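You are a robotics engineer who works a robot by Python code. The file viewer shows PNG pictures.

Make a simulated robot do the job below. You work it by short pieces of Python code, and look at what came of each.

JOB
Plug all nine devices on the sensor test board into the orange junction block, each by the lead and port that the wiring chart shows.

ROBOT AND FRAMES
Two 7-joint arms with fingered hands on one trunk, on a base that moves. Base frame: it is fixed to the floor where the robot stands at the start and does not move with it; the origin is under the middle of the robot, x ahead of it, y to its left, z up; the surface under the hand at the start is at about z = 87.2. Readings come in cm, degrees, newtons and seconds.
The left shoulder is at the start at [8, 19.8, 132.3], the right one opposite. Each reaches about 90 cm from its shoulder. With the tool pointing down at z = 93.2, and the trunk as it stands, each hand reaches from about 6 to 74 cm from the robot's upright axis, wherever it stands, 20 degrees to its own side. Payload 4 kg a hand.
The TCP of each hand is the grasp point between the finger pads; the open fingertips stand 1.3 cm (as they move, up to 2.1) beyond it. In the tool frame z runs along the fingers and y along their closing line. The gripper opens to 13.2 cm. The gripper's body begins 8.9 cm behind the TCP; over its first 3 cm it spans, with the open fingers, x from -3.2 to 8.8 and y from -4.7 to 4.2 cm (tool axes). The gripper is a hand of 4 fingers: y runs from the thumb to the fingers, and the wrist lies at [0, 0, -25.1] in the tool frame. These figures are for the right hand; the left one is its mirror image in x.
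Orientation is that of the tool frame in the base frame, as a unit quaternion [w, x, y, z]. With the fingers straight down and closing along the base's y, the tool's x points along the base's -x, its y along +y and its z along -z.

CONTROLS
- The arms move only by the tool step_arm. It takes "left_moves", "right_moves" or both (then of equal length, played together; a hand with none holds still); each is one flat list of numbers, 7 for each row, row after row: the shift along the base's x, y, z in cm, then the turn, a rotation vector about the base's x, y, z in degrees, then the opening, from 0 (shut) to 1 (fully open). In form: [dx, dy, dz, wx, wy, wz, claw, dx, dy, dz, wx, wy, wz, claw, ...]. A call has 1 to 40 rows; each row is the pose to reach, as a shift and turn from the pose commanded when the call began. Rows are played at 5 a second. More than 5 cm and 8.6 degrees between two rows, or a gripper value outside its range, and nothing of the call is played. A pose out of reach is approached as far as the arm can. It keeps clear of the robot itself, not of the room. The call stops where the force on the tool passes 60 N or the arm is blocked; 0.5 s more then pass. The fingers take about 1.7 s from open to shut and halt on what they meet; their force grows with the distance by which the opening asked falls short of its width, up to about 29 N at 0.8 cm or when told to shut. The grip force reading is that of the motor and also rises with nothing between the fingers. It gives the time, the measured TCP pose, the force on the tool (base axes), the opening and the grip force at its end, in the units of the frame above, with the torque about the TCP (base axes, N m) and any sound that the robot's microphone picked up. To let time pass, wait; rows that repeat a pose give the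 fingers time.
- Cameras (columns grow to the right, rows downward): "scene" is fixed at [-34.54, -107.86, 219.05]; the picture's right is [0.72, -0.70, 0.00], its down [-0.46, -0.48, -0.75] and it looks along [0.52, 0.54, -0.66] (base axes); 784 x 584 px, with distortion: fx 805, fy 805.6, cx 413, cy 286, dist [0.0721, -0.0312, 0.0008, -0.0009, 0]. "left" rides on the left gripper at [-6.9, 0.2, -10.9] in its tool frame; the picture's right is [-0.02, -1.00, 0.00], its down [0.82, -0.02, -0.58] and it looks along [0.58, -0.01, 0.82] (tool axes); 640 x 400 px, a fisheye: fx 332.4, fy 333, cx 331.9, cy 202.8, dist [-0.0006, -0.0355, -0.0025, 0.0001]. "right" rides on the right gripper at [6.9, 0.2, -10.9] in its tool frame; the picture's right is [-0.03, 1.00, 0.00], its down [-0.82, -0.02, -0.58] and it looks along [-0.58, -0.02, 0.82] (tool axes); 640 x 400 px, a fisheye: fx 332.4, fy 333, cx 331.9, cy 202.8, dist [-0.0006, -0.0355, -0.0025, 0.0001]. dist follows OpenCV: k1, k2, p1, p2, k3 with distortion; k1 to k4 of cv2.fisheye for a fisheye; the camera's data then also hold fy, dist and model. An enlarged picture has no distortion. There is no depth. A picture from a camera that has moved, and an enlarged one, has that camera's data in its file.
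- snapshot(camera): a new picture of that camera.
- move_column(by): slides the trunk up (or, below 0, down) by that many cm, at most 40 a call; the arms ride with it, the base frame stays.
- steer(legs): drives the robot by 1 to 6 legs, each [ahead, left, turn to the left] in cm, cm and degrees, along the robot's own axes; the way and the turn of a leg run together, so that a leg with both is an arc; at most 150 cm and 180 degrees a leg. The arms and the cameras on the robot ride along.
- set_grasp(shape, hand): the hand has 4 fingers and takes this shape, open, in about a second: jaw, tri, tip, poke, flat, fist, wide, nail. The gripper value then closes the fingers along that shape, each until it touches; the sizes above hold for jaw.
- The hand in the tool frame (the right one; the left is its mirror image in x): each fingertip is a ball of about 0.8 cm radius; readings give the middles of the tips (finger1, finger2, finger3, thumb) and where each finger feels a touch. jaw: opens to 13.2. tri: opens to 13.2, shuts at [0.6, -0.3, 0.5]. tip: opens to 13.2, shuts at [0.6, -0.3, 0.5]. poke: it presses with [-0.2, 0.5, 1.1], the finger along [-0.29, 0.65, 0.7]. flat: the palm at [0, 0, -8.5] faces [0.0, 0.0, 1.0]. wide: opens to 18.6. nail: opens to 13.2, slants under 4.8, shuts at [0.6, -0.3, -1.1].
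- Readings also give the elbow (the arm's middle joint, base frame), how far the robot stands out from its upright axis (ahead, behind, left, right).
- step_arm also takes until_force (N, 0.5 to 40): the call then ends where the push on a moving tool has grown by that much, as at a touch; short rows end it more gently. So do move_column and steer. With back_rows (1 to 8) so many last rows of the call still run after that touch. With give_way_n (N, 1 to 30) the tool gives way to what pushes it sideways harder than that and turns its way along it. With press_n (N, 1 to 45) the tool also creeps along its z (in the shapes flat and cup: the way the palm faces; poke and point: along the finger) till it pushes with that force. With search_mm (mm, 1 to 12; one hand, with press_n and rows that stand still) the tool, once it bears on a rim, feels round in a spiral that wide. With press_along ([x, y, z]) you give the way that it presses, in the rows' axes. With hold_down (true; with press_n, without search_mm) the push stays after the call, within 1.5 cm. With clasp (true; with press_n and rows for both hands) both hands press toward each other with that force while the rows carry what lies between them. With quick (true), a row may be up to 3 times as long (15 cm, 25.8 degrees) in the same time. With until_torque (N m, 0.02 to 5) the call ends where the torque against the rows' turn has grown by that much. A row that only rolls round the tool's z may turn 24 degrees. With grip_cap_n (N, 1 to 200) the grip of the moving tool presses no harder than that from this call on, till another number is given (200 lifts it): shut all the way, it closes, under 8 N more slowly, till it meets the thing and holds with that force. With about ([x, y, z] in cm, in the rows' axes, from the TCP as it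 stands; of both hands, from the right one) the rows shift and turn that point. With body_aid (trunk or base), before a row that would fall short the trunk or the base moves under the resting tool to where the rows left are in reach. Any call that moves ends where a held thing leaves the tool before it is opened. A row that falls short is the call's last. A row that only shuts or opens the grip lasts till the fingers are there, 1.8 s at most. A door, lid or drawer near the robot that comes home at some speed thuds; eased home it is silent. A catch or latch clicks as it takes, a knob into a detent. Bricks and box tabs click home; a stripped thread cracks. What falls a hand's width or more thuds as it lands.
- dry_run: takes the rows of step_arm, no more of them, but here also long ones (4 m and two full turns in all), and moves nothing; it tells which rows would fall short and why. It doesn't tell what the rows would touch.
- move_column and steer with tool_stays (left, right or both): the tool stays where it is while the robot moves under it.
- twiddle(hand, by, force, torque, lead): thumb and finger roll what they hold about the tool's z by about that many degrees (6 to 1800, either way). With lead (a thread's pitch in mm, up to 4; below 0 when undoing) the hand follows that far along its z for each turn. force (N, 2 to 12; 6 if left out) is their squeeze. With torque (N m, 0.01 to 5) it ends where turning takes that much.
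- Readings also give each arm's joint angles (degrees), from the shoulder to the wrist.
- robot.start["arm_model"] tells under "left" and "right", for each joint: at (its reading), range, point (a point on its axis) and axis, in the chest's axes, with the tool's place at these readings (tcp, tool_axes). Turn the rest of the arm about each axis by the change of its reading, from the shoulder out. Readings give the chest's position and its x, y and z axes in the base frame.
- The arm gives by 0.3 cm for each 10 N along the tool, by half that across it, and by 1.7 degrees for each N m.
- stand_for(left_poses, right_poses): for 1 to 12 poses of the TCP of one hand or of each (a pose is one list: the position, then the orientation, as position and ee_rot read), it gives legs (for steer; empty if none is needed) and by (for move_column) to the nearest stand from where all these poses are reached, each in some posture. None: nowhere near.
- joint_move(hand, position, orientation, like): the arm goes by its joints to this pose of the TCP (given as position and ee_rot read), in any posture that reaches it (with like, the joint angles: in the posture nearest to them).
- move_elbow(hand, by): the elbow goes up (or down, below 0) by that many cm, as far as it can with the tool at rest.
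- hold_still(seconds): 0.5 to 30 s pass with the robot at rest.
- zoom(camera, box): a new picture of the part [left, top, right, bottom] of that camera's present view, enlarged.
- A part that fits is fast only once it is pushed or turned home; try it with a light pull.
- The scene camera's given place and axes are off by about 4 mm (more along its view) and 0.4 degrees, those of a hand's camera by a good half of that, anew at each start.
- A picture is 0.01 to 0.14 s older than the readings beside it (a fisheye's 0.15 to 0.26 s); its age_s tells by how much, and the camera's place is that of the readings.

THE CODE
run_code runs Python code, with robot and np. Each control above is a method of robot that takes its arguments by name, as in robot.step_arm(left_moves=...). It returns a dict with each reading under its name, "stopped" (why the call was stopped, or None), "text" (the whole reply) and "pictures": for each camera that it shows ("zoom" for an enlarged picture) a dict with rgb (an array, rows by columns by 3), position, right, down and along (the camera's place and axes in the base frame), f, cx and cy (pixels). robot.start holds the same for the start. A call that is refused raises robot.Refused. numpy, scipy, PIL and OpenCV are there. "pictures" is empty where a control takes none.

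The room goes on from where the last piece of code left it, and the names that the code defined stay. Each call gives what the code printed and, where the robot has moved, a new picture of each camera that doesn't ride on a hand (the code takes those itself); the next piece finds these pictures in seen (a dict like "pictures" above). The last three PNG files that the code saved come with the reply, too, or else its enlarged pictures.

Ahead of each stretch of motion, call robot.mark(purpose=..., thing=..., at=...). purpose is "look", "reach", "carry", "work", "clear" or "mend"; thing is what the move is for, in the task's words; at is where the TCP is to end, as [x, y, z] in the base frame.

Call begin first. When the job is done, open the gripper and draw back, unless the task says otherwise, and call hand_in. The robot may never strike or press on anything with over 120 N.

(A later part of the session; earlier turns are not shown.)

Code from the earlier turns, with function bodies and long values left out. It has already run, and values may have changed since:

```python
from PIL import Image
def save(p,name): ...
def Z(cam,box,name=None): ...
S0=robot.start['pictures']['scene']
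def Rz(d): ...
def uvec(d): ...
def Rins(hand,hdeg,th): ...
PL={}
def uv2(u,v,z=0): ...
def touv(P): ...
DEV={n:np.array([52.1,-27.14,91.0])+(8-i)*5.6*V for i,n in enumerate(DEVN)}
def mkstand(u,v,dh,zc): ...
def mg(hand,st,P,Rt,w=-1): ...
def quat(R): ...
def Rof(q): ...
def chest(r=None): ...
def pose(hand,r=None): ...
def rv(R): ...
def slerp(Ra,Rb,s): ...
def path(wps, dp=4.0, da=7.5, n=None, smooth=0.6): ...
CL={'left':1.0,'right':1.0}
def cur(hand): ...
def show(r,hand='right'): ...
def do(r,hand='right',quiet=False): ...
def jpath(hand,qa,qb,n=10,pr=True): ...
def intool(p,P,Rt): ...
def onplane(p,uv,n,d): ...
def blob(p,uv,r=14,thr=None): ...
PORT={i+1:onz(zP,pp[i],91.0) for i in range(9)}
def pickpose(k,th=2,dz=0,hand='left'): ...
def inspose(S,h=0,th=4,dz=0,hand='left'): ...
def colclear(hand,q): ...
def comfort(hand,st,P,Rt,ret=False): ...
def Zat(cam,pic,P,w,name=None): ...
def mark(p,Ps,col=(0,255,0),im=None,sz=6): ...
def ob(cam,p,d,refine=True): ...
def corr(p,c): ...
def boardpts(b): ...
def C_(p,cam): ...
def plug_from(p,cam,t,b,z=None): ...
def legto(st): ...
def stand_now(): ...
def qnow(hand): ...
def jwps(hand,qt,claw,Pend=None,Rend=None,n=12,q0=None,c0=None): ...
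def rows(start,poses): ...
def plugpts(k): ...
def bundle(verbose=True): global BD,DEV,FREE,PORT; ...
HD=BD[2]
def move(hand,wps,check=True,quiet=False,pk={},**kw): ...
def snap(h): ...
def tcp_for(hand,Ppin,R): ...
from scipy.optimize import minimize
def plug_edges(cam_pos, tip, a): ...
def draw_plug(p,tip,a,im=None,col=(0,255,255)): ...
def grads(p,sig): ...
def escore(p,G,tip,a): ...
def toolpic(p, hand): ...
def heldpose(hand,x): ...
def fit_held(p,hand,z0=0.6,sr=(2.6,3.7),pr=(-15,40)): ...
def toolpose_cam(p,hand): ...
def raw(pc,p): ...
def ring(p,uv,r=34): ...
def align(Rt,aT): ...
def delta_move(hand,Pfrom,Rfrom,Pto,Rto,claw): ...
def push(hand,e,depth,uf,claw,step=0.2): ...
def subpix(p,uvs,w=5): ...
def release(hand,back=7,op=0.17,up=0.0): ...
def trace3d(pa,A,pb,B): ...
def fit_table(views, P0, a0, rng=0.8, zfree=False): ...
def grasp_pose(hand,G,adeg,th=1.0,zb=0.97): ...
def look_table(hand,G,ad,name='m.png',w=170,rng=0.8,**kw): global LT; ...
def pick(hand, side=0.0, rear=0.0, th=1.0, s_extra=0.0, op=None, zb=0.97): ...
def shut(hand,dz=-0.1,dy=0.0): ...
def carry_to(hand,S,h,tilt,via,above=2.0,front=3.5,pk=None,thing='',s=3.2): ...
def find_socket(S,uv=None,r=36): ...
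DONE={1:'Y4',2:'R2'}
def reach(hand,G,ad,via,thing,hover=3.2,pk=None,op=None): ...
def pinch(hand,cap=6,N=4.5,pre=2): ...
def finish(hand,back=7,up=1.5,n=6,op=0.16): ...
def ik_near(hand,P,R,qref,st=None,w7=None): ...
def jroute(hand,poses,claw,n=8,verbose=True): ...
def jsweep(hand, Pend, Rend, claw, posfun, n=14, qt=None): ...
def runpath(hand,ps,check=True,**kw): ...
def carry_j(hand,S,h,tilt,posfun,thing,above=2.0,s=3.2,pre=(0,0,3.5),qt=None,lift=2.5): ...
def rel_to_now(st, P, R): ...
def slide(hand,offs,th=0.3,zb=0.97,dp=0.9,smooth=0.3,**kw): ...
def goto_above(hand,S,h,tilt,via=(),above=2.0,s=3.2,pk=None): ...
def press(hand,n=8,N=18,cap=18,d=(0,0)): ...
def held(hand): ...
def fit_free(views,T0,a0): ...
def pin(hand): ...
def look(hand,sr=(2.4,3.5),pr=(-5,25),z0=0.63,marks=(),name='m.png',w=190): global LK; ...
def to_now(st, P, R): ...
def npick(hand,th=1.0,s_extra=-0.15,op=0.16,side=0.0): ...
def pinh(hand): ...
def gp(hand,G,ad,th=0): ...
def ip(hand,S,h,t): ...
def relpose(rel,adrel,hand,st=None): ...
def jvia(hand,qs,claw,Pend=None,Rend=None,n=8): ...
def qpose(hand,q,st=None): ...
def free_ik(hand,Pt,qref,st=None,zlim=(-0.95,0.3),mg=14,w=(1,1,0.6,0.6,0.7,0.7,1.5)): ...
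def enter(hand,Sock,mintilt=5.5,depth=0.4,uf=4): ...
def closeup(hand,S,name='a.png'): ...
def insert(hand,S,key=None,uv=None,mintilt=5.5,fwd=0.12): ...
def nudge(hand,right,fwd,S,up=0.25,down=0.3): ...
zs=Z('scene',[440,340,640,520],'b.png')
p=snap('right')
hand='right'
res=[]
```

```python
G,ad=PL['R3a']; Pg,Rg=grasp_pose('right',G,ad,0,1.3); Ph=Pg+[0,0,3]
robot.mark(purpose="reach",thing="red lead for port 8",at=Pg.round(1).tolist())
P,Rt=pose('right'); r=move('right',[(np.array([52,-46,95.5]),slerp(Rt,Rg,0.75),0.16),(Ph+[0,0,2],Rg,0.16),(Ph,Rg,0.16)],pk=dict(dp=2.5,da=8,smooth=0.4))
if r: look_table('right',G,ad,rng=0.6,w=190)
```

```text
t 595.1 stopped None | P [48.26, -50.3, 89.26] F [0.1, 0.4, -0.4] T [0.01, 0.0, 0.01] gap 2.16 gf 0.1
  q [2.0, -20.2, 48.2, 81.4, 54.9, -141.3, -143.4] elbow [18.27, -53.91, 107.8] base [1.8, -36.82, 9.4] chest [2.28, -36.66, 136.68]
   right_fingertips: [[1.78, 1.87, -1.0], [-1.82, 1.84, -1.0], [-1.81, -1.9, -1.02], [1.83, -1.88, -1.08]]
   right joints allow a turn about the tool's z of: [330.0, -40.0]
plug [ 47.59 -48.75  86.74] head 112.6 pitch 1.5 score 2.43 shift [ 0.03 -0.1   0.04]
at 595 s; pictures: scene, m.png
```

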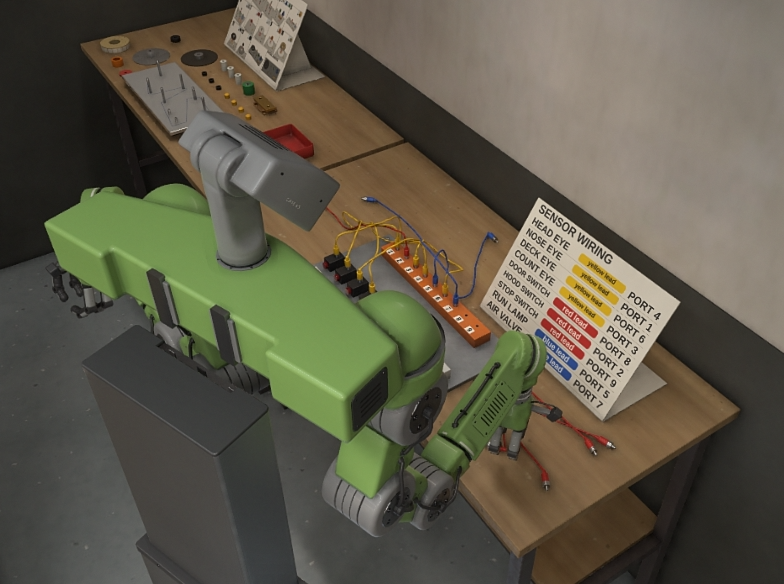

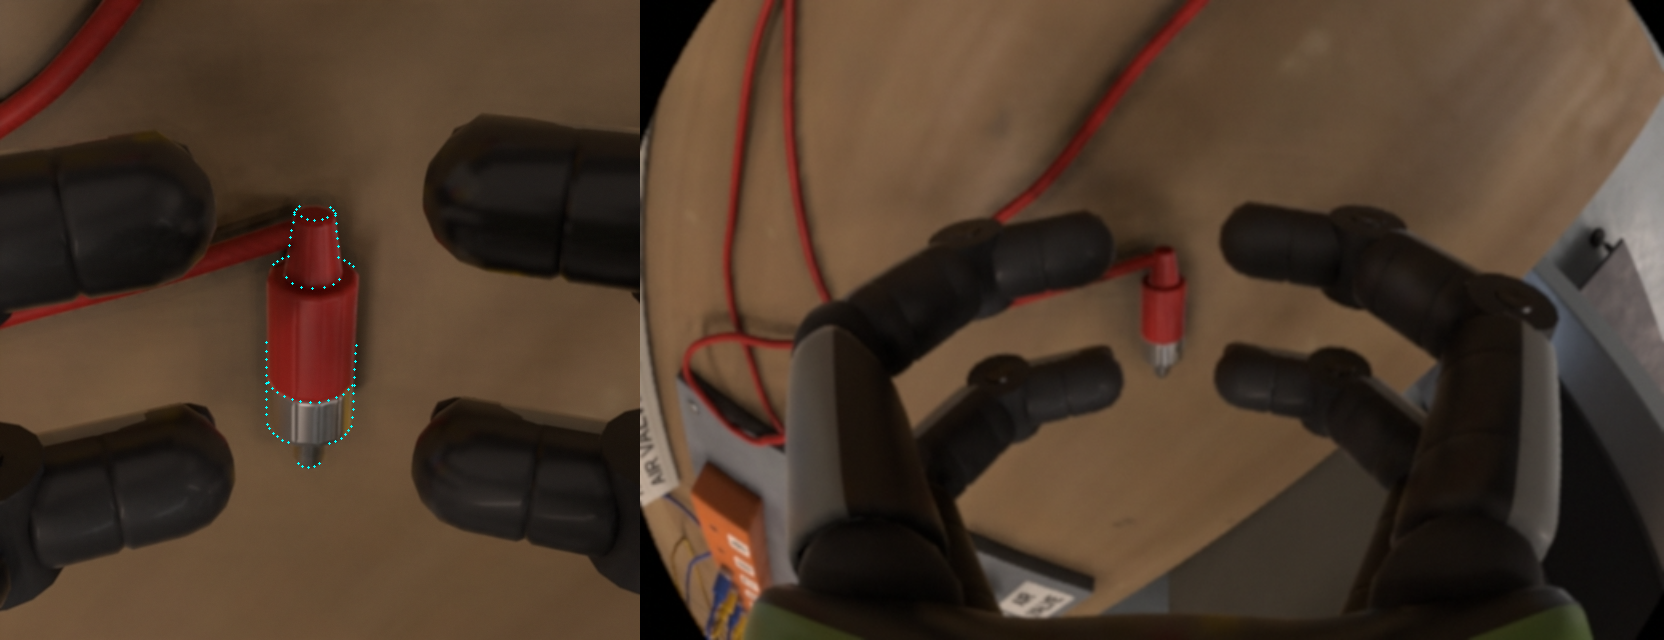

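```python
def npick(hand,th=1.0,s_extra=-0.15,op=0.16,side=0.0):
    G,ad=LT['G'],LT['ad']; a=uvec(ad); Pg,Rg=grasp_pose(hand,G-a*s_extra,ad,th,1.2); Pg=Pg+uvec(ad+90)*side
    D=lambda P,c=op: delta_move(hand,LT['Pc'],LT['Rc'],P,Rg,c)
    w=[D(Pg+[0,0,1.3]),D(Pg)] if LT['Pc'][2]>Pg[2]+2 else [D(Pg)]
    r=move(hand,w,check=False,pk=dict(dp=0.9,da=4,smooth=0.25),quiet=True)
    r=do(robot.step_arm(**{hand+'_moves':[0,0,0,0,0,0,op]*2+[0,0,0,0,0,0,0.0]*2},press_n=3,press_along=[0,0,-1],grip_cap_n=7),hand); CL[hand]=0.0
    return look(hand,sr=(2.5,3.6),pr=(-9,9),z0=-0.95,w=220)
npick('right',th=1.5,s_extra=-0.15)
```

```text
t 599.1 stopped None | P [48.32, -50.05, 85.97] F [0.6, 0.1, 4.9] T [-0.06, -0.05, 0.03] gap 0.0 gf 5.2
  q [2.3, -17.9, 42.0, 80.7, 49.9, -132.5, -146.6] elbow [18.3, -54.62, 106.61] base [1.8, -36.82, 9.4] chest [2.23, -36.63, 136.68]
   right_fingertips: [[1.82, 0.49, -0.77], [-1.75, 1.44, -1.12], [-1.82, -1.56, -1.11], [1.88, -0.55, -0.85]]
   right joints allow a turn about the tool's z of: [330.0, -30.0]
held s,pitch,y,yaw,z [ 3.03  8.38 -0.13 -3.34 -0.89] score 1.91 | tip [ 46.68 -45.55  86.42] axis [-0.33  0.94 -0.12]
at 599 s; pictures: scene, m.png
```

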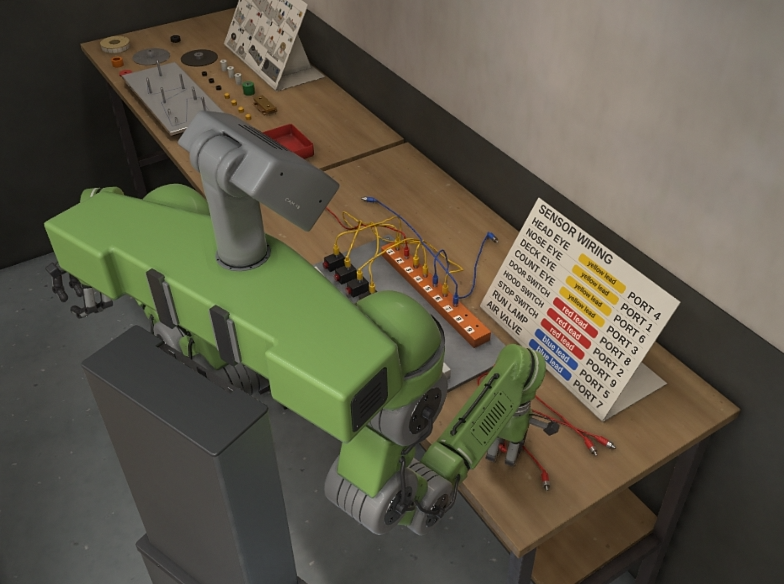

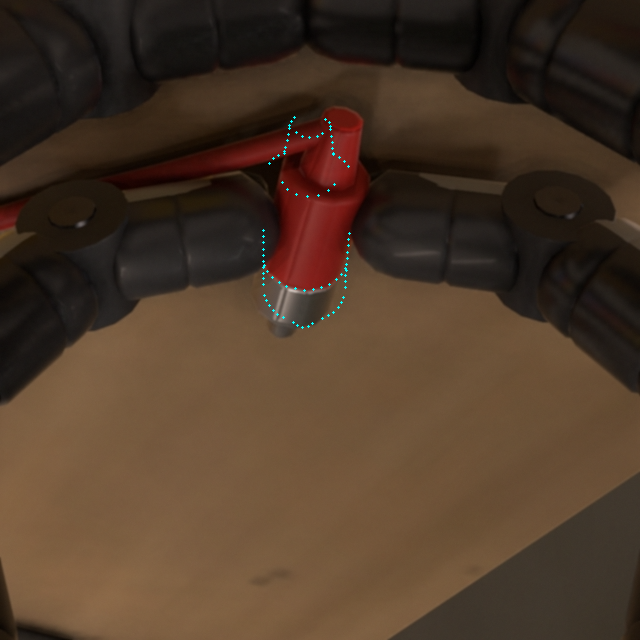

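```python
r=do(robot.step_arm(right_moves=[0,0,0,0,0,0,0]*2,grip_cap_n=12),'right')
def fit_held(p,hand,z0=0.6,sr=(2.6,3.7),pr=(-15,40),yaws=(0,)):
    q=toolpic(p,hand); G4,G2=grads(q,4),grads(q,1.6); c=[]
    for s in np.arange(sr[0],sr[1],0.12):
        for pt in np.arange(pr[0],pr[1],3.):
            for y in (-0.2,-0.05,0.1):
                for yw in yaws: c.append((escore(q,G4,*heldpose(hand,(s,pt,y,yw,z0))),(s,pt,y,yw,z0)))
    c.sort(reverse=True); bst=None; sc=np.array([.1,2,.1,2,.1])
    for _,x in c[:5]:
        x=np.array(x)
        for G in (G4,G2):
            o=minimize(lambda d:-escore(q,G,*heldpose(hand,x+d*sc))+0.02*(((x+d*sc)[4]-z0)/0.1)**2,np.zeros(5),method='Nelder-Mead',options=dict(initial_simplex=np.r_[np.zeros((1,5)),np.eye(5)*0.6],xatol=0.03,fatol=1e-3,maxfev=300)); x=x+o.x*sc
        if bst is None or o.fun<bst[0]: bst=(o.fun,x)
    return bst[1],-bst[0],q
def look(hand,sr=(2.4,3.5),pr=(-5,25),z0=-0.9,marks=(),name='m.png',w=220,yaws=(0,)):
    global LK
    p=snap(hand); P,Rt=pose(hand); sg=1 if hand=='left' else -1; l=Zat(hand,p,P+Rt@[3.0*sg,0,pin(hand)[2]],w)
    x,sc,q=fit_held(l,hand,z0,sr=sr,pr=pr,yaws=yaws); tipT,aT=heldpose(hand,x); Pc,Rc=toolpose_cam(p,hand)
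    print('held s,pitch,y,yaw,z',x,'score',round(sc,2),'| tip',Pc+Rc@tipT,'axis',Rc@aT)
    im=draw_plug(q,tipT,aT)
    if len(marks): im=mark(C_(l,hand),marks,im=im)
    Image.fromarray(im).save(name)
    LK=dict(p=p,l=l,lc=C_(l,hand),x=x,tipT=tipT,aT=aT,Pc=Pc,Rc=Rc,tip=Pc+Rc@tipT,sc=sc); return LK
look('right',sr=(2.4,3.4),pr=(-6,12),yaws=(-18,-12,-6,0)); Zat('scene',S0,[48,-49,87],55,'b.png')
```

```text
t 600.2 stopped None | P [48.25, -50.05, 85.87] F [0.0, 0.8, 1.0] T [-0.04, -0.04, -0.02] gap 0.0 gf 11.9
  q [2.3, -18.0, 41.9, 80.6, 49.9, -132.5, -146.6] elbow [18.45, -54.25, 107.01] base [1.8, -36.82, 9.4] chest [2.24, -36.66, 136.68]
   right_fingertips: [[1.86, 0.5, -1.0], [-1.85, 1.21, -1.15], [-1.78, -1.25, -1.23], [1.93, -0.58, -1.1]]
   right_touch: [-, [-1.6, 0.52, -0.97], [-2.02, -0.69, -0.85], -]
   right joints allow a turn about the tool's z of: [330.0, -30.0]
held s,pitch,y,yaw,z [ 3.07  1.67  0.05 -7.13 -0.87] score 2.45 | tip [ 46.67 -45.51  86.72] axis [-0.27  0.96 -0.01]
at 600 s; pictures: scene, m.png, b.png
```

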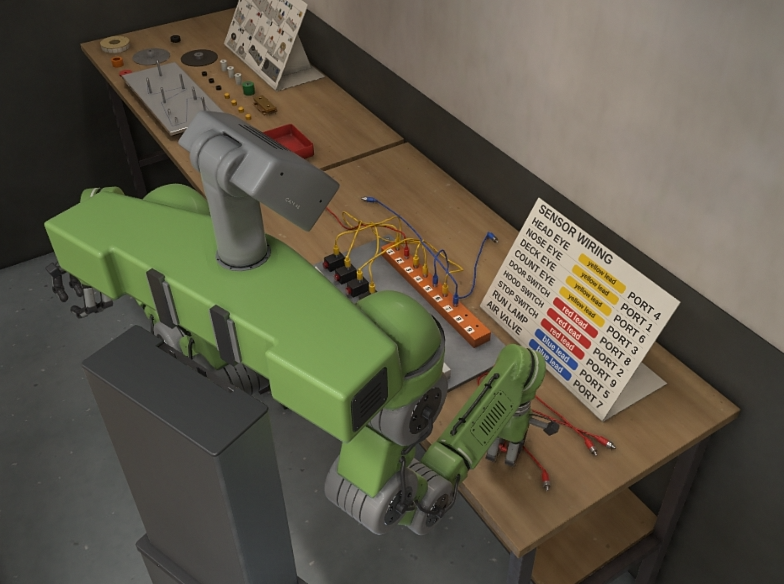

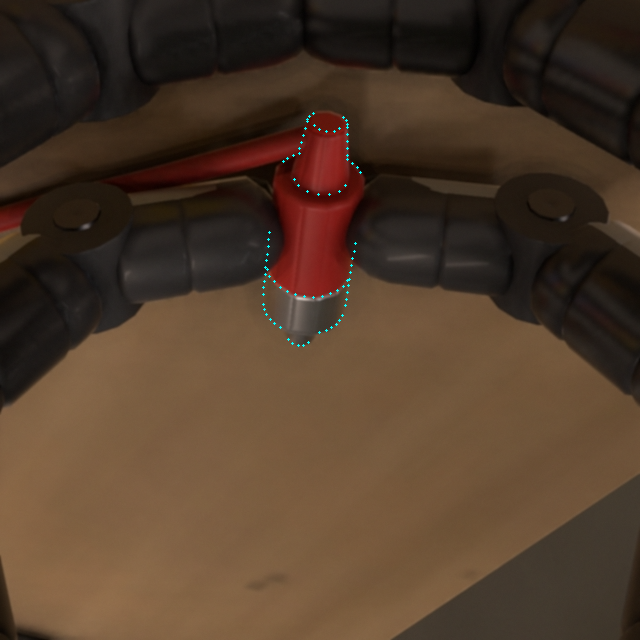

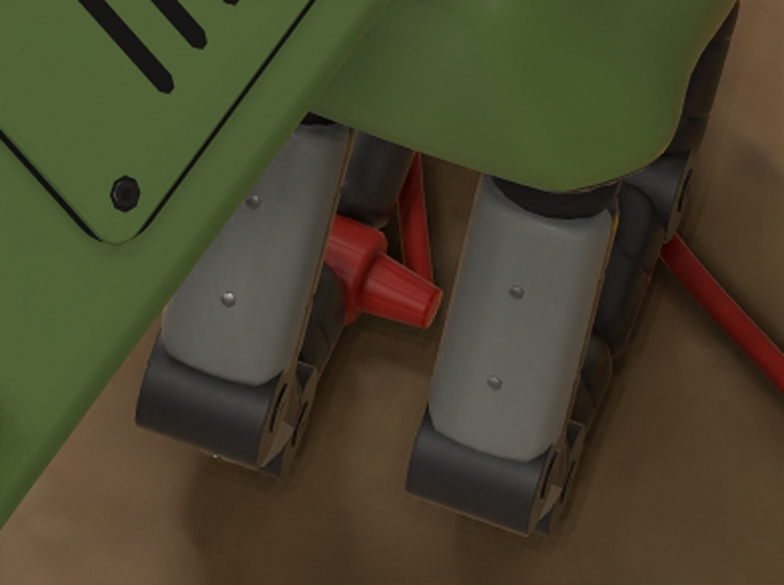

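```python
P,Rt=pose('right'); Ri=Rins('right',HD+22,4.5); Pi=tcp_for('right',PORT[8]+[0,0,3.05+1.8],Ri); hv=uvec(HD+22); PB=Pi-hv*1.5+[0,0,5]
qB=ik_near('right',PB,Ri,np.array([-34,9,33,30,-95,-40,-148.]))
robot.mark(purpose="carry",thing="red lead to port 8",at=(Pi-[0,0,2.8]).round(1).tolist())
w=[(P+[0,0,2.5],Rt,0.0)]+jsweep('right',PB,Ri,0.0,[(P+[0,0,2.5],0.001),((53,-44,101),0.3),((61,-31,108),0.65)],qt=qB)+[(Pi-hv*1.3+[0,0,2.0],Ri,0.0),(Pi-hv*0.4,Ri,0.0)]
ps=path([cur('right')]+w,dp=2.4,da=7,smooth=0.4); print(len(ps))
r=runpath('right',ps)
look('right',sr=(2.6,3.5),pr=(-9,12),yaws=(-6,0),marks=[PORT[8]]); save(LK['p'],'a.png'); zs=Z('scene',[400,260,640,510],'b.png')
```

```text
q [   2.3  -18.    41.9   80.6   49.9 -132.5 -146.6] -> [ -35.   -8.   64.   22.  -90.  -39. -155.]
26
t 605.8 stopped None | P [69.03, -19.99, 96.5] F [0.5, -0.3, 0.1] T [0.02, -0.03, 0.0] gap 0.0 gf 12.2
  q [-34.6, 11.1, 15.2, 53.4, -87.7, -38.4, -157.9] elbow [23.06, -45.22, 107.76] base [1.8, -36.82, 9.4] chest [2.37, -36.54, 137.58]
   right_fingertips: [[1.86, 0.5, -1.0], [-1.81, 1.08, -1.21], [-1.84, -1.21, -1.2], [1.93, -0.58, -1.1]]
   right_touch: [-, [-1.68, 0.58, -0.91], [-1.94, -0.67, -0.89], -]
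   right joints allow a turn about the tool's z of: [340.0, -40.0]
held s,pitch,y,yaw,z [ 3.08  2.15  0.01 -1.86 -0.79] score 2.46 | tip [ 68.05 -20.05  91.91] axis [-0.05  0.03 -1.  ]
at 606 s; pictures: scene, m.png, a.png, b.png
```

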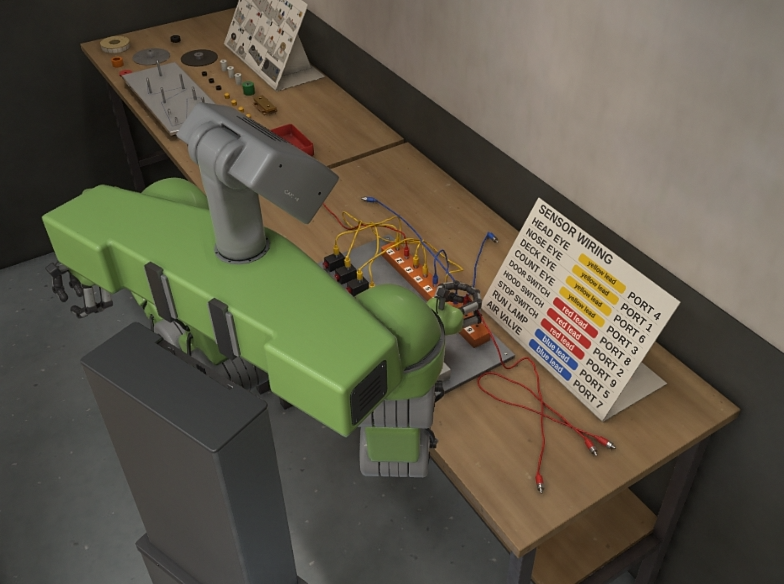

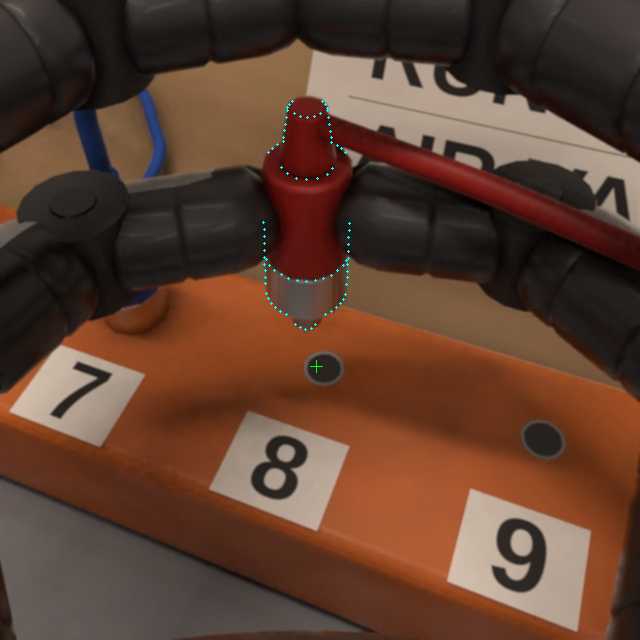

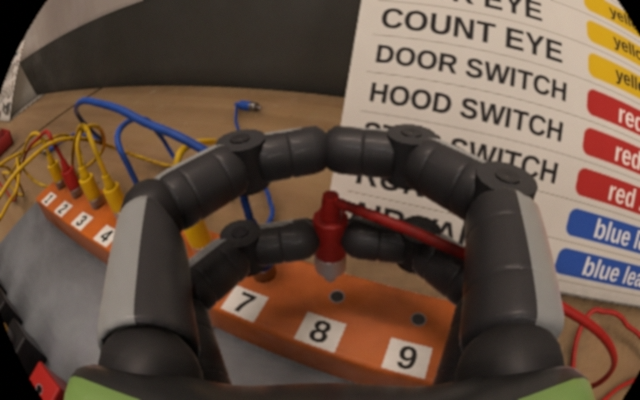

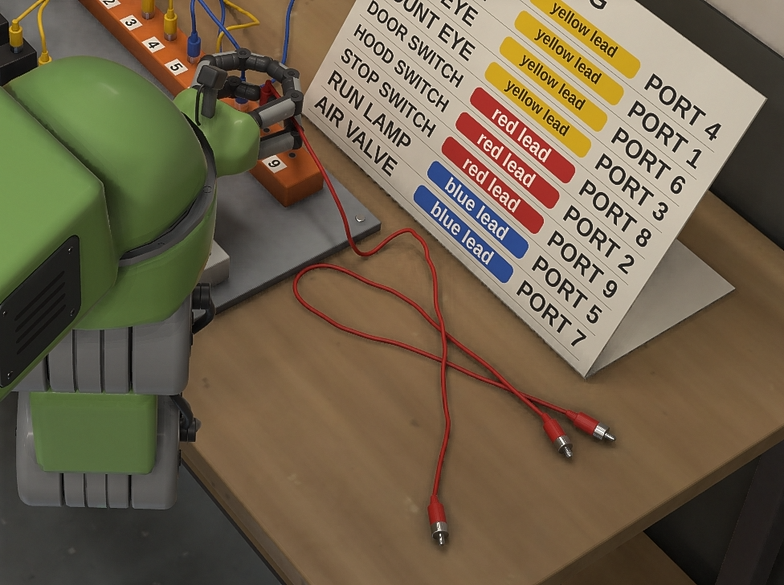

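```python
Sock=insert('right',PORT[8],mintilt=4.5,fwd=0.15)
```

```text
socket px [326.11 373.58] at [ 68.18 -20.39  90.25] off model [-0.14 -0.21  0.  ]
tilt 2.1 height 1.66 lateral [ 0.27 -0.3 ]
t 607.8 stopped None | P [69.33, -20.0, 94.84] F [0.9, 2.0, 2.6] T [0.11, 0.06, -0.04] gap 0.0 gf 29.2
  q [-34.0, 14.5, 11.1, 50.2, -94.0, -38.1, -152.8] elbow [24.09, -45.09, 107.74] base [1.8, -36.82, 9.4] chest [2.32, -36.5, 137.58]
   right_fingertips: [[1.79, 0.4, -1.02], [-1.81, 1.08, -1.21], [-1.84, -1.21, -1.2], [1.93, -0.58, -1.1]]
   right_touch: [-, [-1.84, 0.63, -0.76], [-2.15, -0.65, -0.76], -]
   right joints allow a turn about the tool's z of: [320.0, -40.0]
held s,pitch,y,yaw,z [ 3.16  1.43 -0.03 -2.3  -0.74] score 2.46 | tip [ 68.38 -20.22  89.75] axis [-0.06 -0.01 -1.  ]
at 608 s; pictures: scene, m1.png, a.png
```

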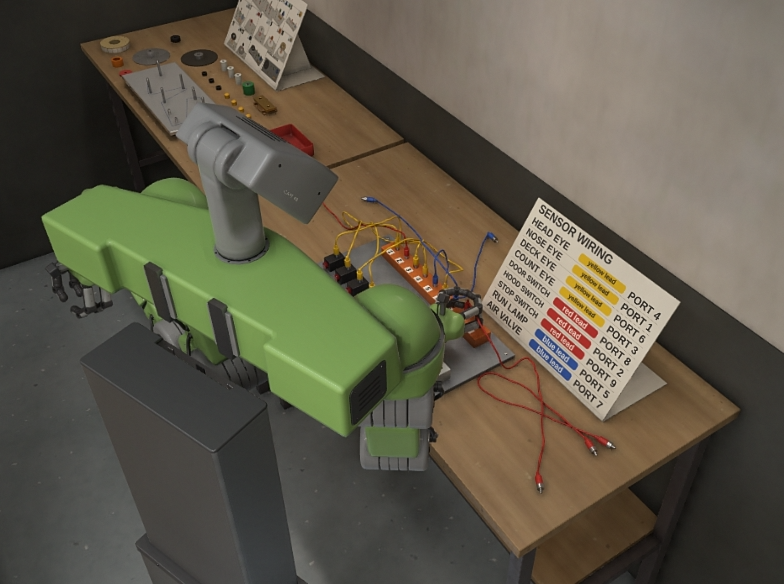

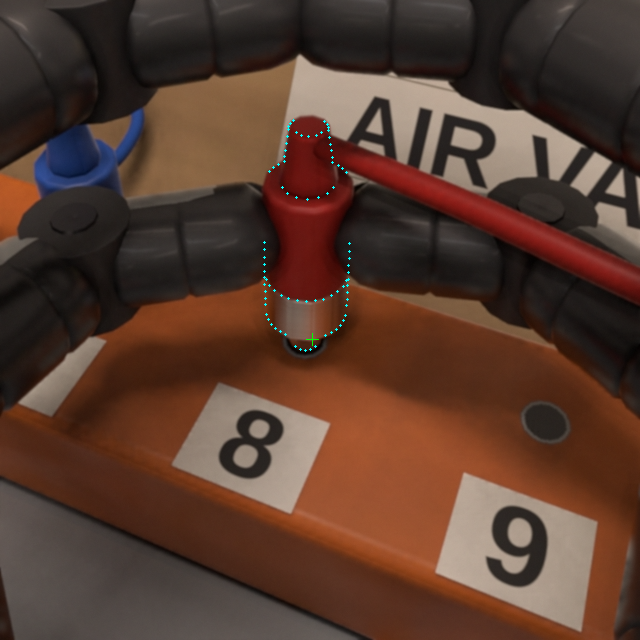

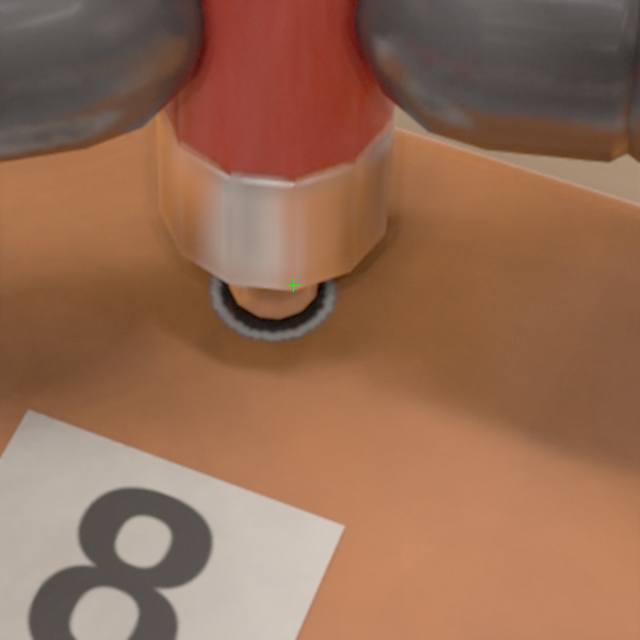

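```python
r=press('right',n=6,cap=200,d=(-0.12,-0.02))
if 'snap' in r['text']:
    DONE[8]='R3'; release('right',back=6,op=0.15,up=1.0); p=snap('right'); save(p,'a.png'); zs=Zat('scene',S0,[46.5,-60,86.7],50,'b.png')
else: look('right',sr=(2.2,3.3),pr=(-10,15),z0=-0.8)
```

```text
t 609.4 stopped None | P [69.37, -19.96, 93.81] F [-0.3, 1.3, 15.5] T [-0.01, 0.13, 0.0] gap 0.0 gf 28.9
  q [-34.0, 17.4, 7.9, 47.8, -98.4, -39.3, -147.0] elbow [24.23, -44.18, 107.97] base [1.79, -36.82, 9.4] chest [2.02, -36.6, 137.7]
   right_fingertips: [[1.79, 0.4, -1.02], [-1.84, 1.11, -1.34], [-1.84, -1.21, -1.2], [1.93, -0.58, -1.1]]
   right_touch: [-, [-1.91, 0.6, -0.94], [-1.99, -0.72, -0.74], -]
   right joints allow a turn about the tool's z of: [320.0, -50.0]
   heard: snap
went 1.03
t 611.3 stopped None | P [63.36, -21.32, 94.57] F [-0.2, -0.7, 0.1] T [0.0, 0.05, -0.04] gap 1.88 gf 0.0
  q [-38.8, 1.2, 17.2, 60.6, -85.8, -42.8, -158.8] elbow [19.15, -48.37, 106.12] base [1.8, -36.82, 9.4] chest [2.32, -36.6, 137.64]
   right_fingertips: [[1.82, 1.81, -1.14], [-1.78, 1.8, -1.12], [-1.87, -1.79, -1.19], [1.96, -1.81, -1.0]]
   right joints allow a turn about the tool's z of: [330.0, -40.0]
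at 611 s; pictures: scene, a.png, b.png
```

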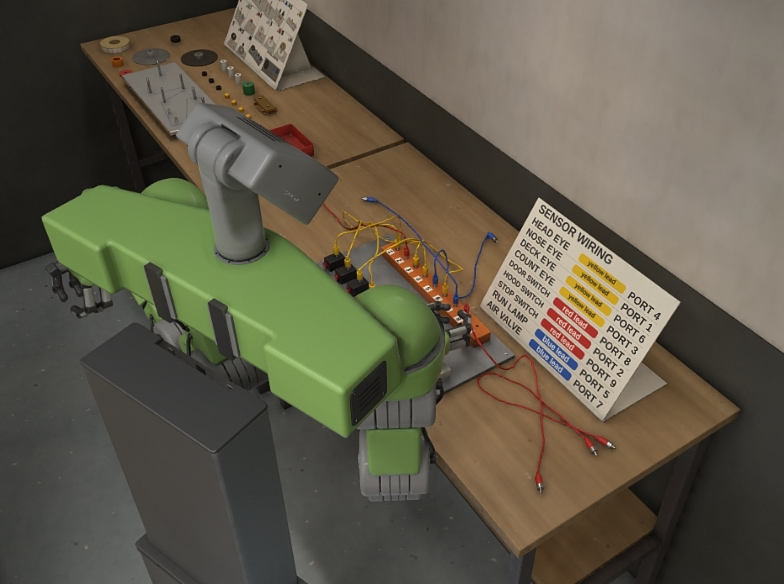

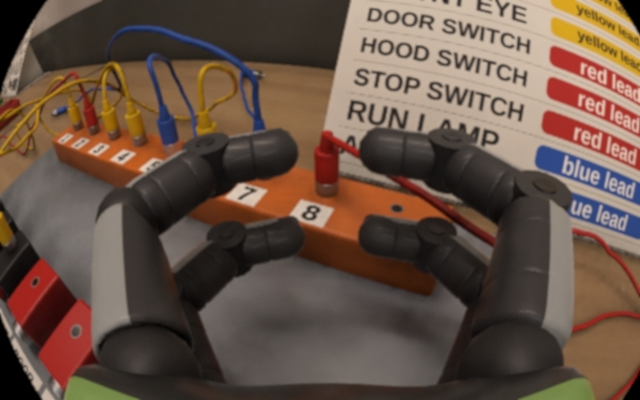

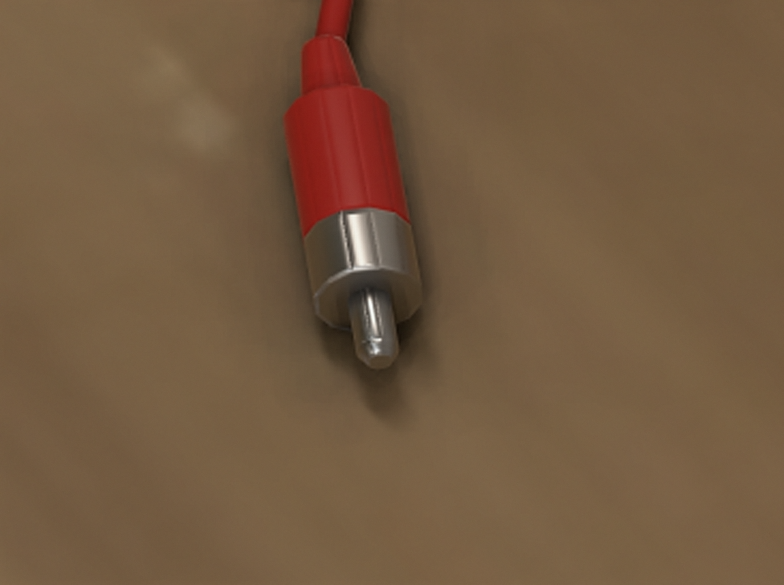

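```python
PL['R3b'],L=plug_from(zs,'scene',(379,358),(325,48)); print(PL['R3b'],L)
G,ad=PL['R3b']; Pg,Rg=grasp_pose('right',G,ad,0,1.3)
res=[]
for u in (-30,-27,-24):
  for v in (56,59,62,65):
    for dh in (-20,-15,-10,-5):
      for zc in (128,133,137):
        st=mkstand(u,v,dh,zc); o=[comfort('right',st,*gp('right',*PL[k]),True) for k in ('R3b','R1a','R1b')]+[comfort('right',st,*ip('right',PORT[9],28,5),True),comfort('right',st,*ip('right',DEV['DOOR'],50,2),True),comfort('right',st,*ip('right',DEV['STOP'],42,2),True)]
        if all(q and q[6]>-70 for c,q in o): res.append((min(c for c,q in o),u,v,dh,zc,[(c,q[6]) for c,q in o]))
res.sort(reverse=True); print(*res[:8],sep='\n')
```

```text
(array([ 47.49, -58.86,  86.7 ]), np.float64(-132.60140476203495)) 4.659775542836182
(21, -27, 59, -15, 133, [(28, 44), (26, 24), (24, -14), (22, -8), (23, -6), (21, 4)])
(21, -27, 59, -20, 128, [(26, 50), (30, 31), (21, -11), (22, 6), (24, 24), (26, 19)])
(20, -24, 59, -15, 137, [(33, 41), (36, 22), (30, -16), (20, -20), (22, -22), (21, -5)])
(20, -24, 59, -20, 133, [(26, 48), (35, 26), (29, -12), (20, -8), (21, -7), (23, 9)])
(20, -24, 59, -20, 128, [(21, 48), (39, 33), (32, -6), (20, 14), (20, 16), (25, 20)])
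(20, -24, 56, -20, 137, [(30, 46), (36, 26), (29, -12), (21, -26), (20, -35), (30, -7)])
(20, -27, 59, -15, 128, [(24, 49), (34, 33), (29, -6), (20, 7), (23, 24), (21, 20)])
(19, -24, 59, -15, 133, [(26, 47), (41, 28), (35, -10), (19, -7), (19, -8), (21, 4)])
at 611 s; pictures: none, as the robot has not moved
```

```python
stG=mkstand(-26,59,-16,stand_now()[3]); print(stG,legto(stG))
qt=ik_near('right',Pg+[0,0,9],Rg,np.array([30,0,40,50,45,-130,45.]),st=stG); print(qt.round()); Pv,Rv=to_now(stG,Pg+[0,0,9],Rg); print(Pv,touv(Pv))
P,Rt=pose('right'); P1=P-Rt[:,2]*2+[0,0,5]
robot.mark(purpose="reach",thing="free end of the red lead from port 8",at=Pg.round(1).tolist())
w=[(P1,Rt,0.16)]+jsweep('right',Pv,Rv,0.16,[(P1,0.001),((59,-33,104),0.25),((56,-58,102),0.65)],qt=qt)
ps=path([cur('right')]+w,dp=3.5,da=8.3,smooth=0.35); print(len(ps))
for p_,R_,c_ in ps[::4]: print(p_.round(),touv(p_).round(),'z',R_[:,2].round(2),'cam',(p_+R_@[8.8,0,-10.9]).round(),'wrist',(p_-25*R_[:,2]).round())
r=runpath('right',ps)
if r and not r['stopped']:
    r=do(robot.steer(legs=[legto(stG)]),'right')
    if not r['stopped']:
        r=move('right',[(Pg+[0,0,3],Rg,0.16)],pk=dict(dp=2,da=6)); look_table('right',G,ad,rng=0.6,w=190)
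```

```text
(np.float64(18.967746097219575), np.float64(-2.1842886173759553), np.float64(-26.75596383095163), 137.64) [11.942508167283203, 37.44773949043213, -36.155963830951634]
[  20.    3.   52.   53.   53. -138.   48.]
[ 58.47 -63.97  95.15] [24.34  5.68 95.15]
q [ -38.8    1.2   17.2   60.6  -85.8  -42.8 -158.8] -> [  20.    3.   52.   53.   53. -138.   48.]
37
[ 63. -21.  96.] [21. 48. 96.] z [ 0.98  0.19 -0.08] cam [ 53. -23. 106.] wrist [ 38. -26.  98.]
[ 61. -25. 101.] [ 19.  45. 101.] z [ 0.99  0.01 -0.12] cam [ 51. -28. 111.] wrist [ 36. -25. 104.]
[ 60. -29. 103.] [ 19.  40. 103.] z [ 0.95 -0.22 -0.22] cam [ 49. -33. 111.] wrist [ 36. -24. 108.]
[ 59. -34. 104.] [ 19.  35. 104.] z [ 0.84 -0.4  -0.36] cam [ 47. -38. 111.] wrist [ 38. -24. 113.]
[ 58. -41. 103.] [ 20.  28. 103.] z [ 0.69 -0.51 -0.51] cam [ 45. -42. 109.] wrist [ 41. -28. 116.]
[ 57. -48. 103.] [ 20.  22. 103.] z [ 0.51 -0.55 -0.67] cam [ 44. -45. 107.] wrist [ 45. -34. 119.]
[ 56. -55. 102.] [ 21.  14. 102.] z [ 0.32 -0.49 -0.81] cam [ 45. -49. 107.] wrist [ 48. -43. 122.]
[ 57. -59. 101.] [ 22.  10. 101.] z [ 0.16 -0.36 -0.92] cam [ 48. -50. 107.] wrist [ 52. -50. 123.]
[ 58. -62.  98.] [23.  8. 98.] z [ 0.05 -0.18 -0.98] cam [ 54. -52. 107.] wrist [ 56. -57. 122.]
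[ 58. -64.  95.] [24.  6. 95.] z [-0.  0. -1.] cam [ 59. -55. 106.] wrist [ 58. -64. 120.]
t 620.0 stopped None | P [58.49, -64.02, 94.87] F [0.4, 0.1, 0.3] T [0.0, -0.02, -0.01] gap 2.05 gf 0.1
  q [20.7, -0.5, 57.9, 50.5, 52.6, -138.0, 47.7] elbow [28.8, -57.88, 114.18] base [1.8, -36.82, 9.4] chest [2.4, -36.57, 136.91]
   right_fingertips: [[1.82, 1.97, -1.13], [-1.78, 1.8, -1.12], [-1.87, -1.79, -1.19], [1.97, -1.88, -1.0]]
   right joints allow a turn about the tool's z of: [130.0, -240.0]
t 622.8 stopped None | P [48.37, -56.82, 94.98] F [-1.5, -0.7, 0.0] T [0.0, 0.01, -0.01] gap 2.05 gf 0.0
  q [20.8, -0.7, 58.0, 50.6, 52.6, -138.1, 47.6] elbow [28.16, -34.5, 114.1] base [18.9, -1.67, -27.3] chest [19.37, -1.5, 136.95]
   right_fingertips: [[1.82, 1.97, -1.13], [-1.78, 1.8, -1.12], [-1.87, -1.79, -1.19], [1.97, -1.88, -1.0]]
t 623.9 stopped None | P [48.88, -57.51, 89.09] F [0.8, -0.1, -0.1] T [0.0, -0.01, 0.05] gap 2.05 gf 0.0
  q [21.1, 3.2, 46.8, 50.6, 44.2, -125.3, 38.3] elbow [28.29, -34.68, 112.37] base [18.92, -1.66, -27.3] chest [19.5, -1.31, 136.97]
   right_fingertips: [[1.82, 1.97, -1.13], [-1.78, 1.8, -1.12], [-1.87, -1.79, -1.19], [1.97, -1.88, -1.0]]
   right joints allow a turn about the tool's z of: [140.0, -220.0]
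plug [ 47.78 -58.81  86.8 ] head -132.1 pitch 3.3 score 2.44 shift [0.29 0.05 0.1 ]
at 624 s; pictures: scene, m.png
```

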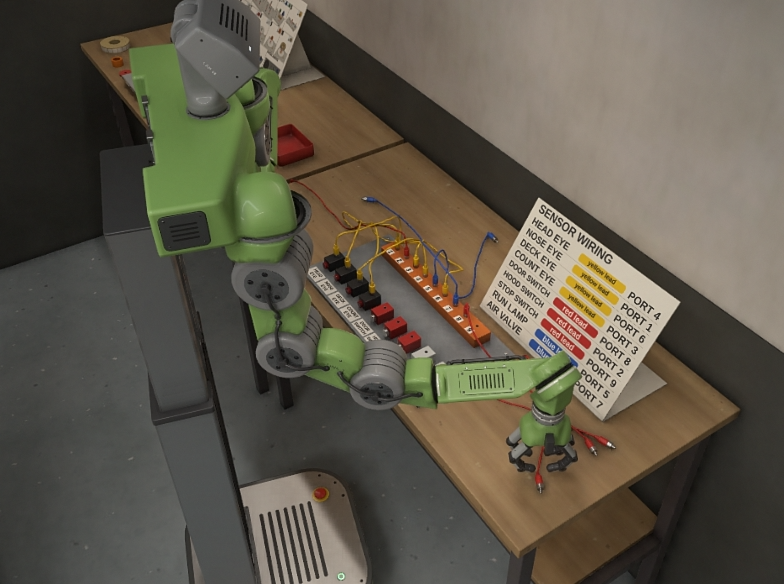

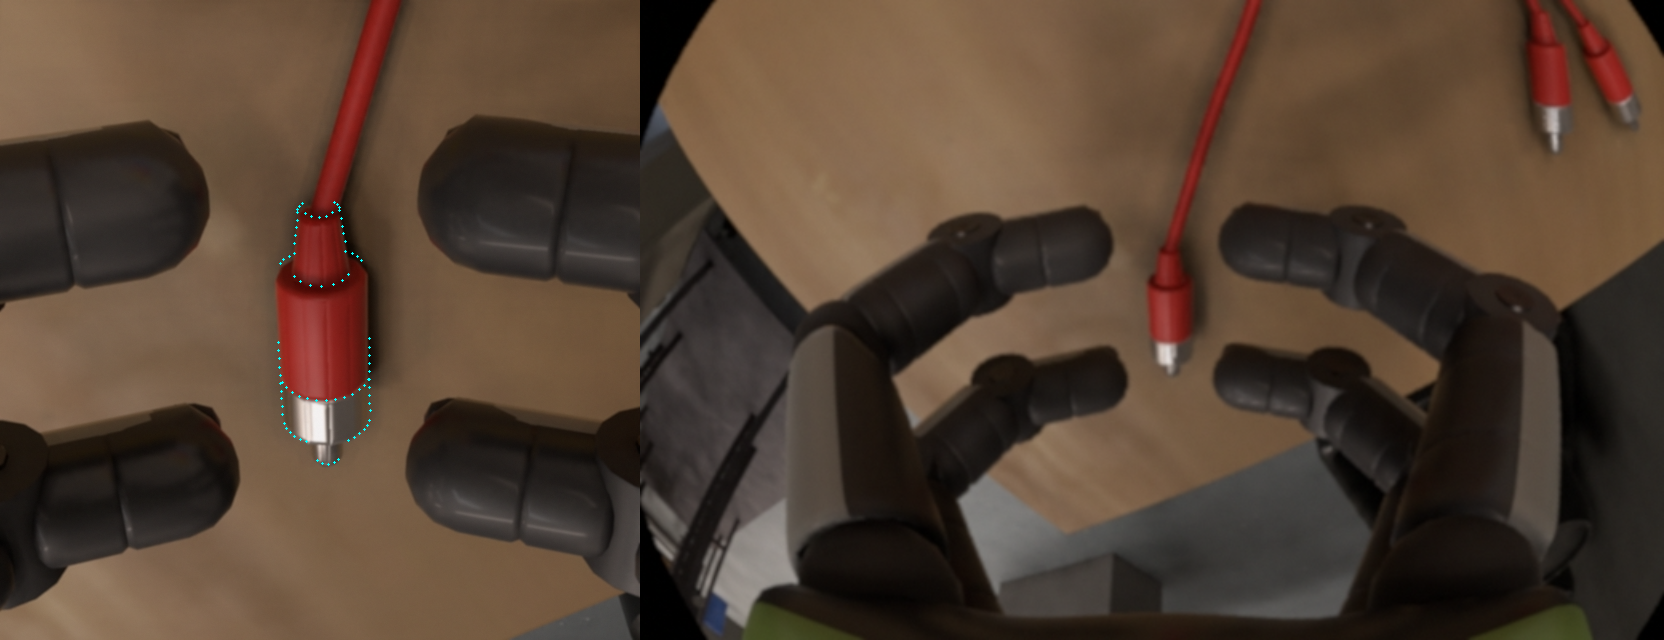

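```python
npick('right',th=0.5,s_extra=-0.2)
```

```text
t 627.4 stopped None | P [48.78, -57.46, 85.75] F [1.1, -0.2, 1.9] T [0.02, -0.01, 0.01] gap 0.28 gf 7.0
  q [20.8, 5.0, 41.5, 49.6, 39.6, -118.4, 34.1] elbow [28.28, -34.58, 111.35] base [18.92, -1.66, -27.3] chest [19.49, -1.29, 136.97]
   right_fingertips: [[1.78, 0.55, -1.0], [-1.78, 1.16, -1.26], [-1.8, -1.33, -1.21], [1.95, -0.74, -0.96]]
   right_touch: [-, [-1.84, 0.71, -1.04], [-1.79, -0.7, -1.09], [1.92, -0.78, -0.34]]
   right joints allow a turn about the tool's z of: [140.0, -210.0]
held s,pitch,y,yaw,z [ 3.44  0.66  0.03  2.49 -0.93] score 2.73 | tip [ 45.55 -61.56  86.72] axis [-0.64 -0.77 -0.  ]
at 627 s; pictures: scene, m.png
```

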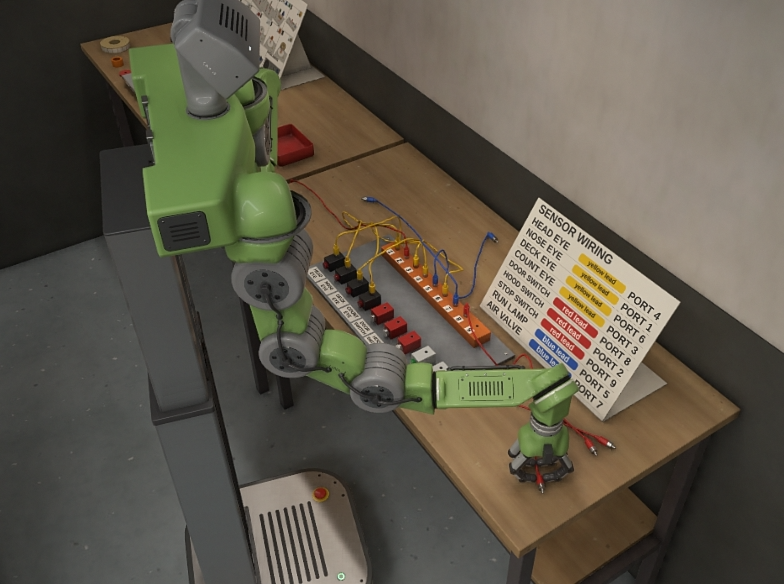

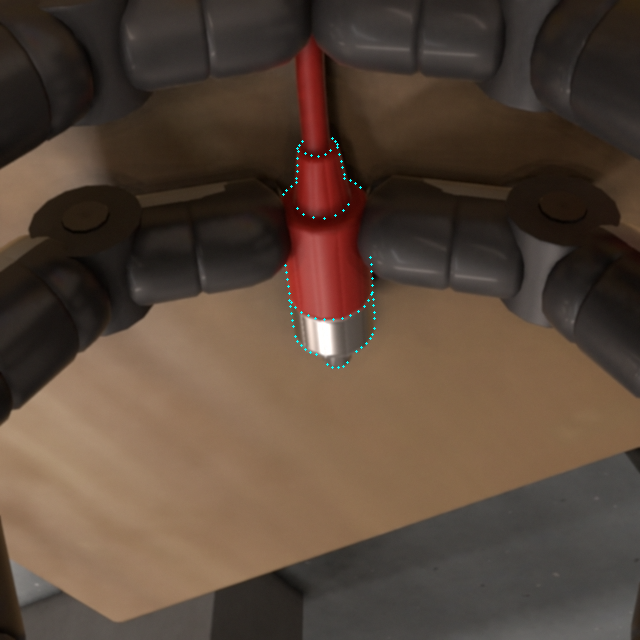

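```python
d=uvec(-131)*0.42
r=do(robot.step_arm(right_moves=[0,0,0.15,0,0,0,0.14, d[0],d[1],0.15,0,0,0,0.14]),'right',True)
r=do(robot.step_arm(right_moves=[0,0,0,0,0,0,0.14]*2+[0,0,0,0,0,0,0.0]*2,press_n=3,press_along=[0,0,-1],grip_cap_n=7),'right'); CL['right']=0.0
look('right',sr=(2.5,3.6),pr=(-9,9),z0=-0.95)
```

```text
t 629.8 stopped None | P [48.68, -57.77, 85.84] F [0.5, 0.0, 3.9] T [0.06, -0.07, -0.01] gap 0.42 gf 2.6
  q [21.3, 5.2, 41.3, 49.5, 39.5, -118.1, 33.4] elbow [28.12, -34.59, 111.4] base [18.92, -1.66, -27.3] chest [19.62, -1.38, 137.02]
   right_fingertips: [[1.73, 0.67, -0.98], [-1.79, 1.41, -1.07], [-1.74, -1.51, -1.09], [1.87, -0.75, -1.02]]
   right_touch: [[1.8, 0.65, -0.19], [-1.89, 0.54, -1.14], [-1.81, -0.68, -1.06], [1.76, -0.67, -0.11]]
   right joints allow a turn about the tool's z of: [140.0, -210.0]
held s,pitch,y,yaw,z [ 3.27 -0.63 -0.    0.59 -0.99] score 2.7 | tip [ 45.29 -61.69  86.9 ] axis [-0.66 -0.75  0.02]
at 630 s; pictures: scene, m.png
```

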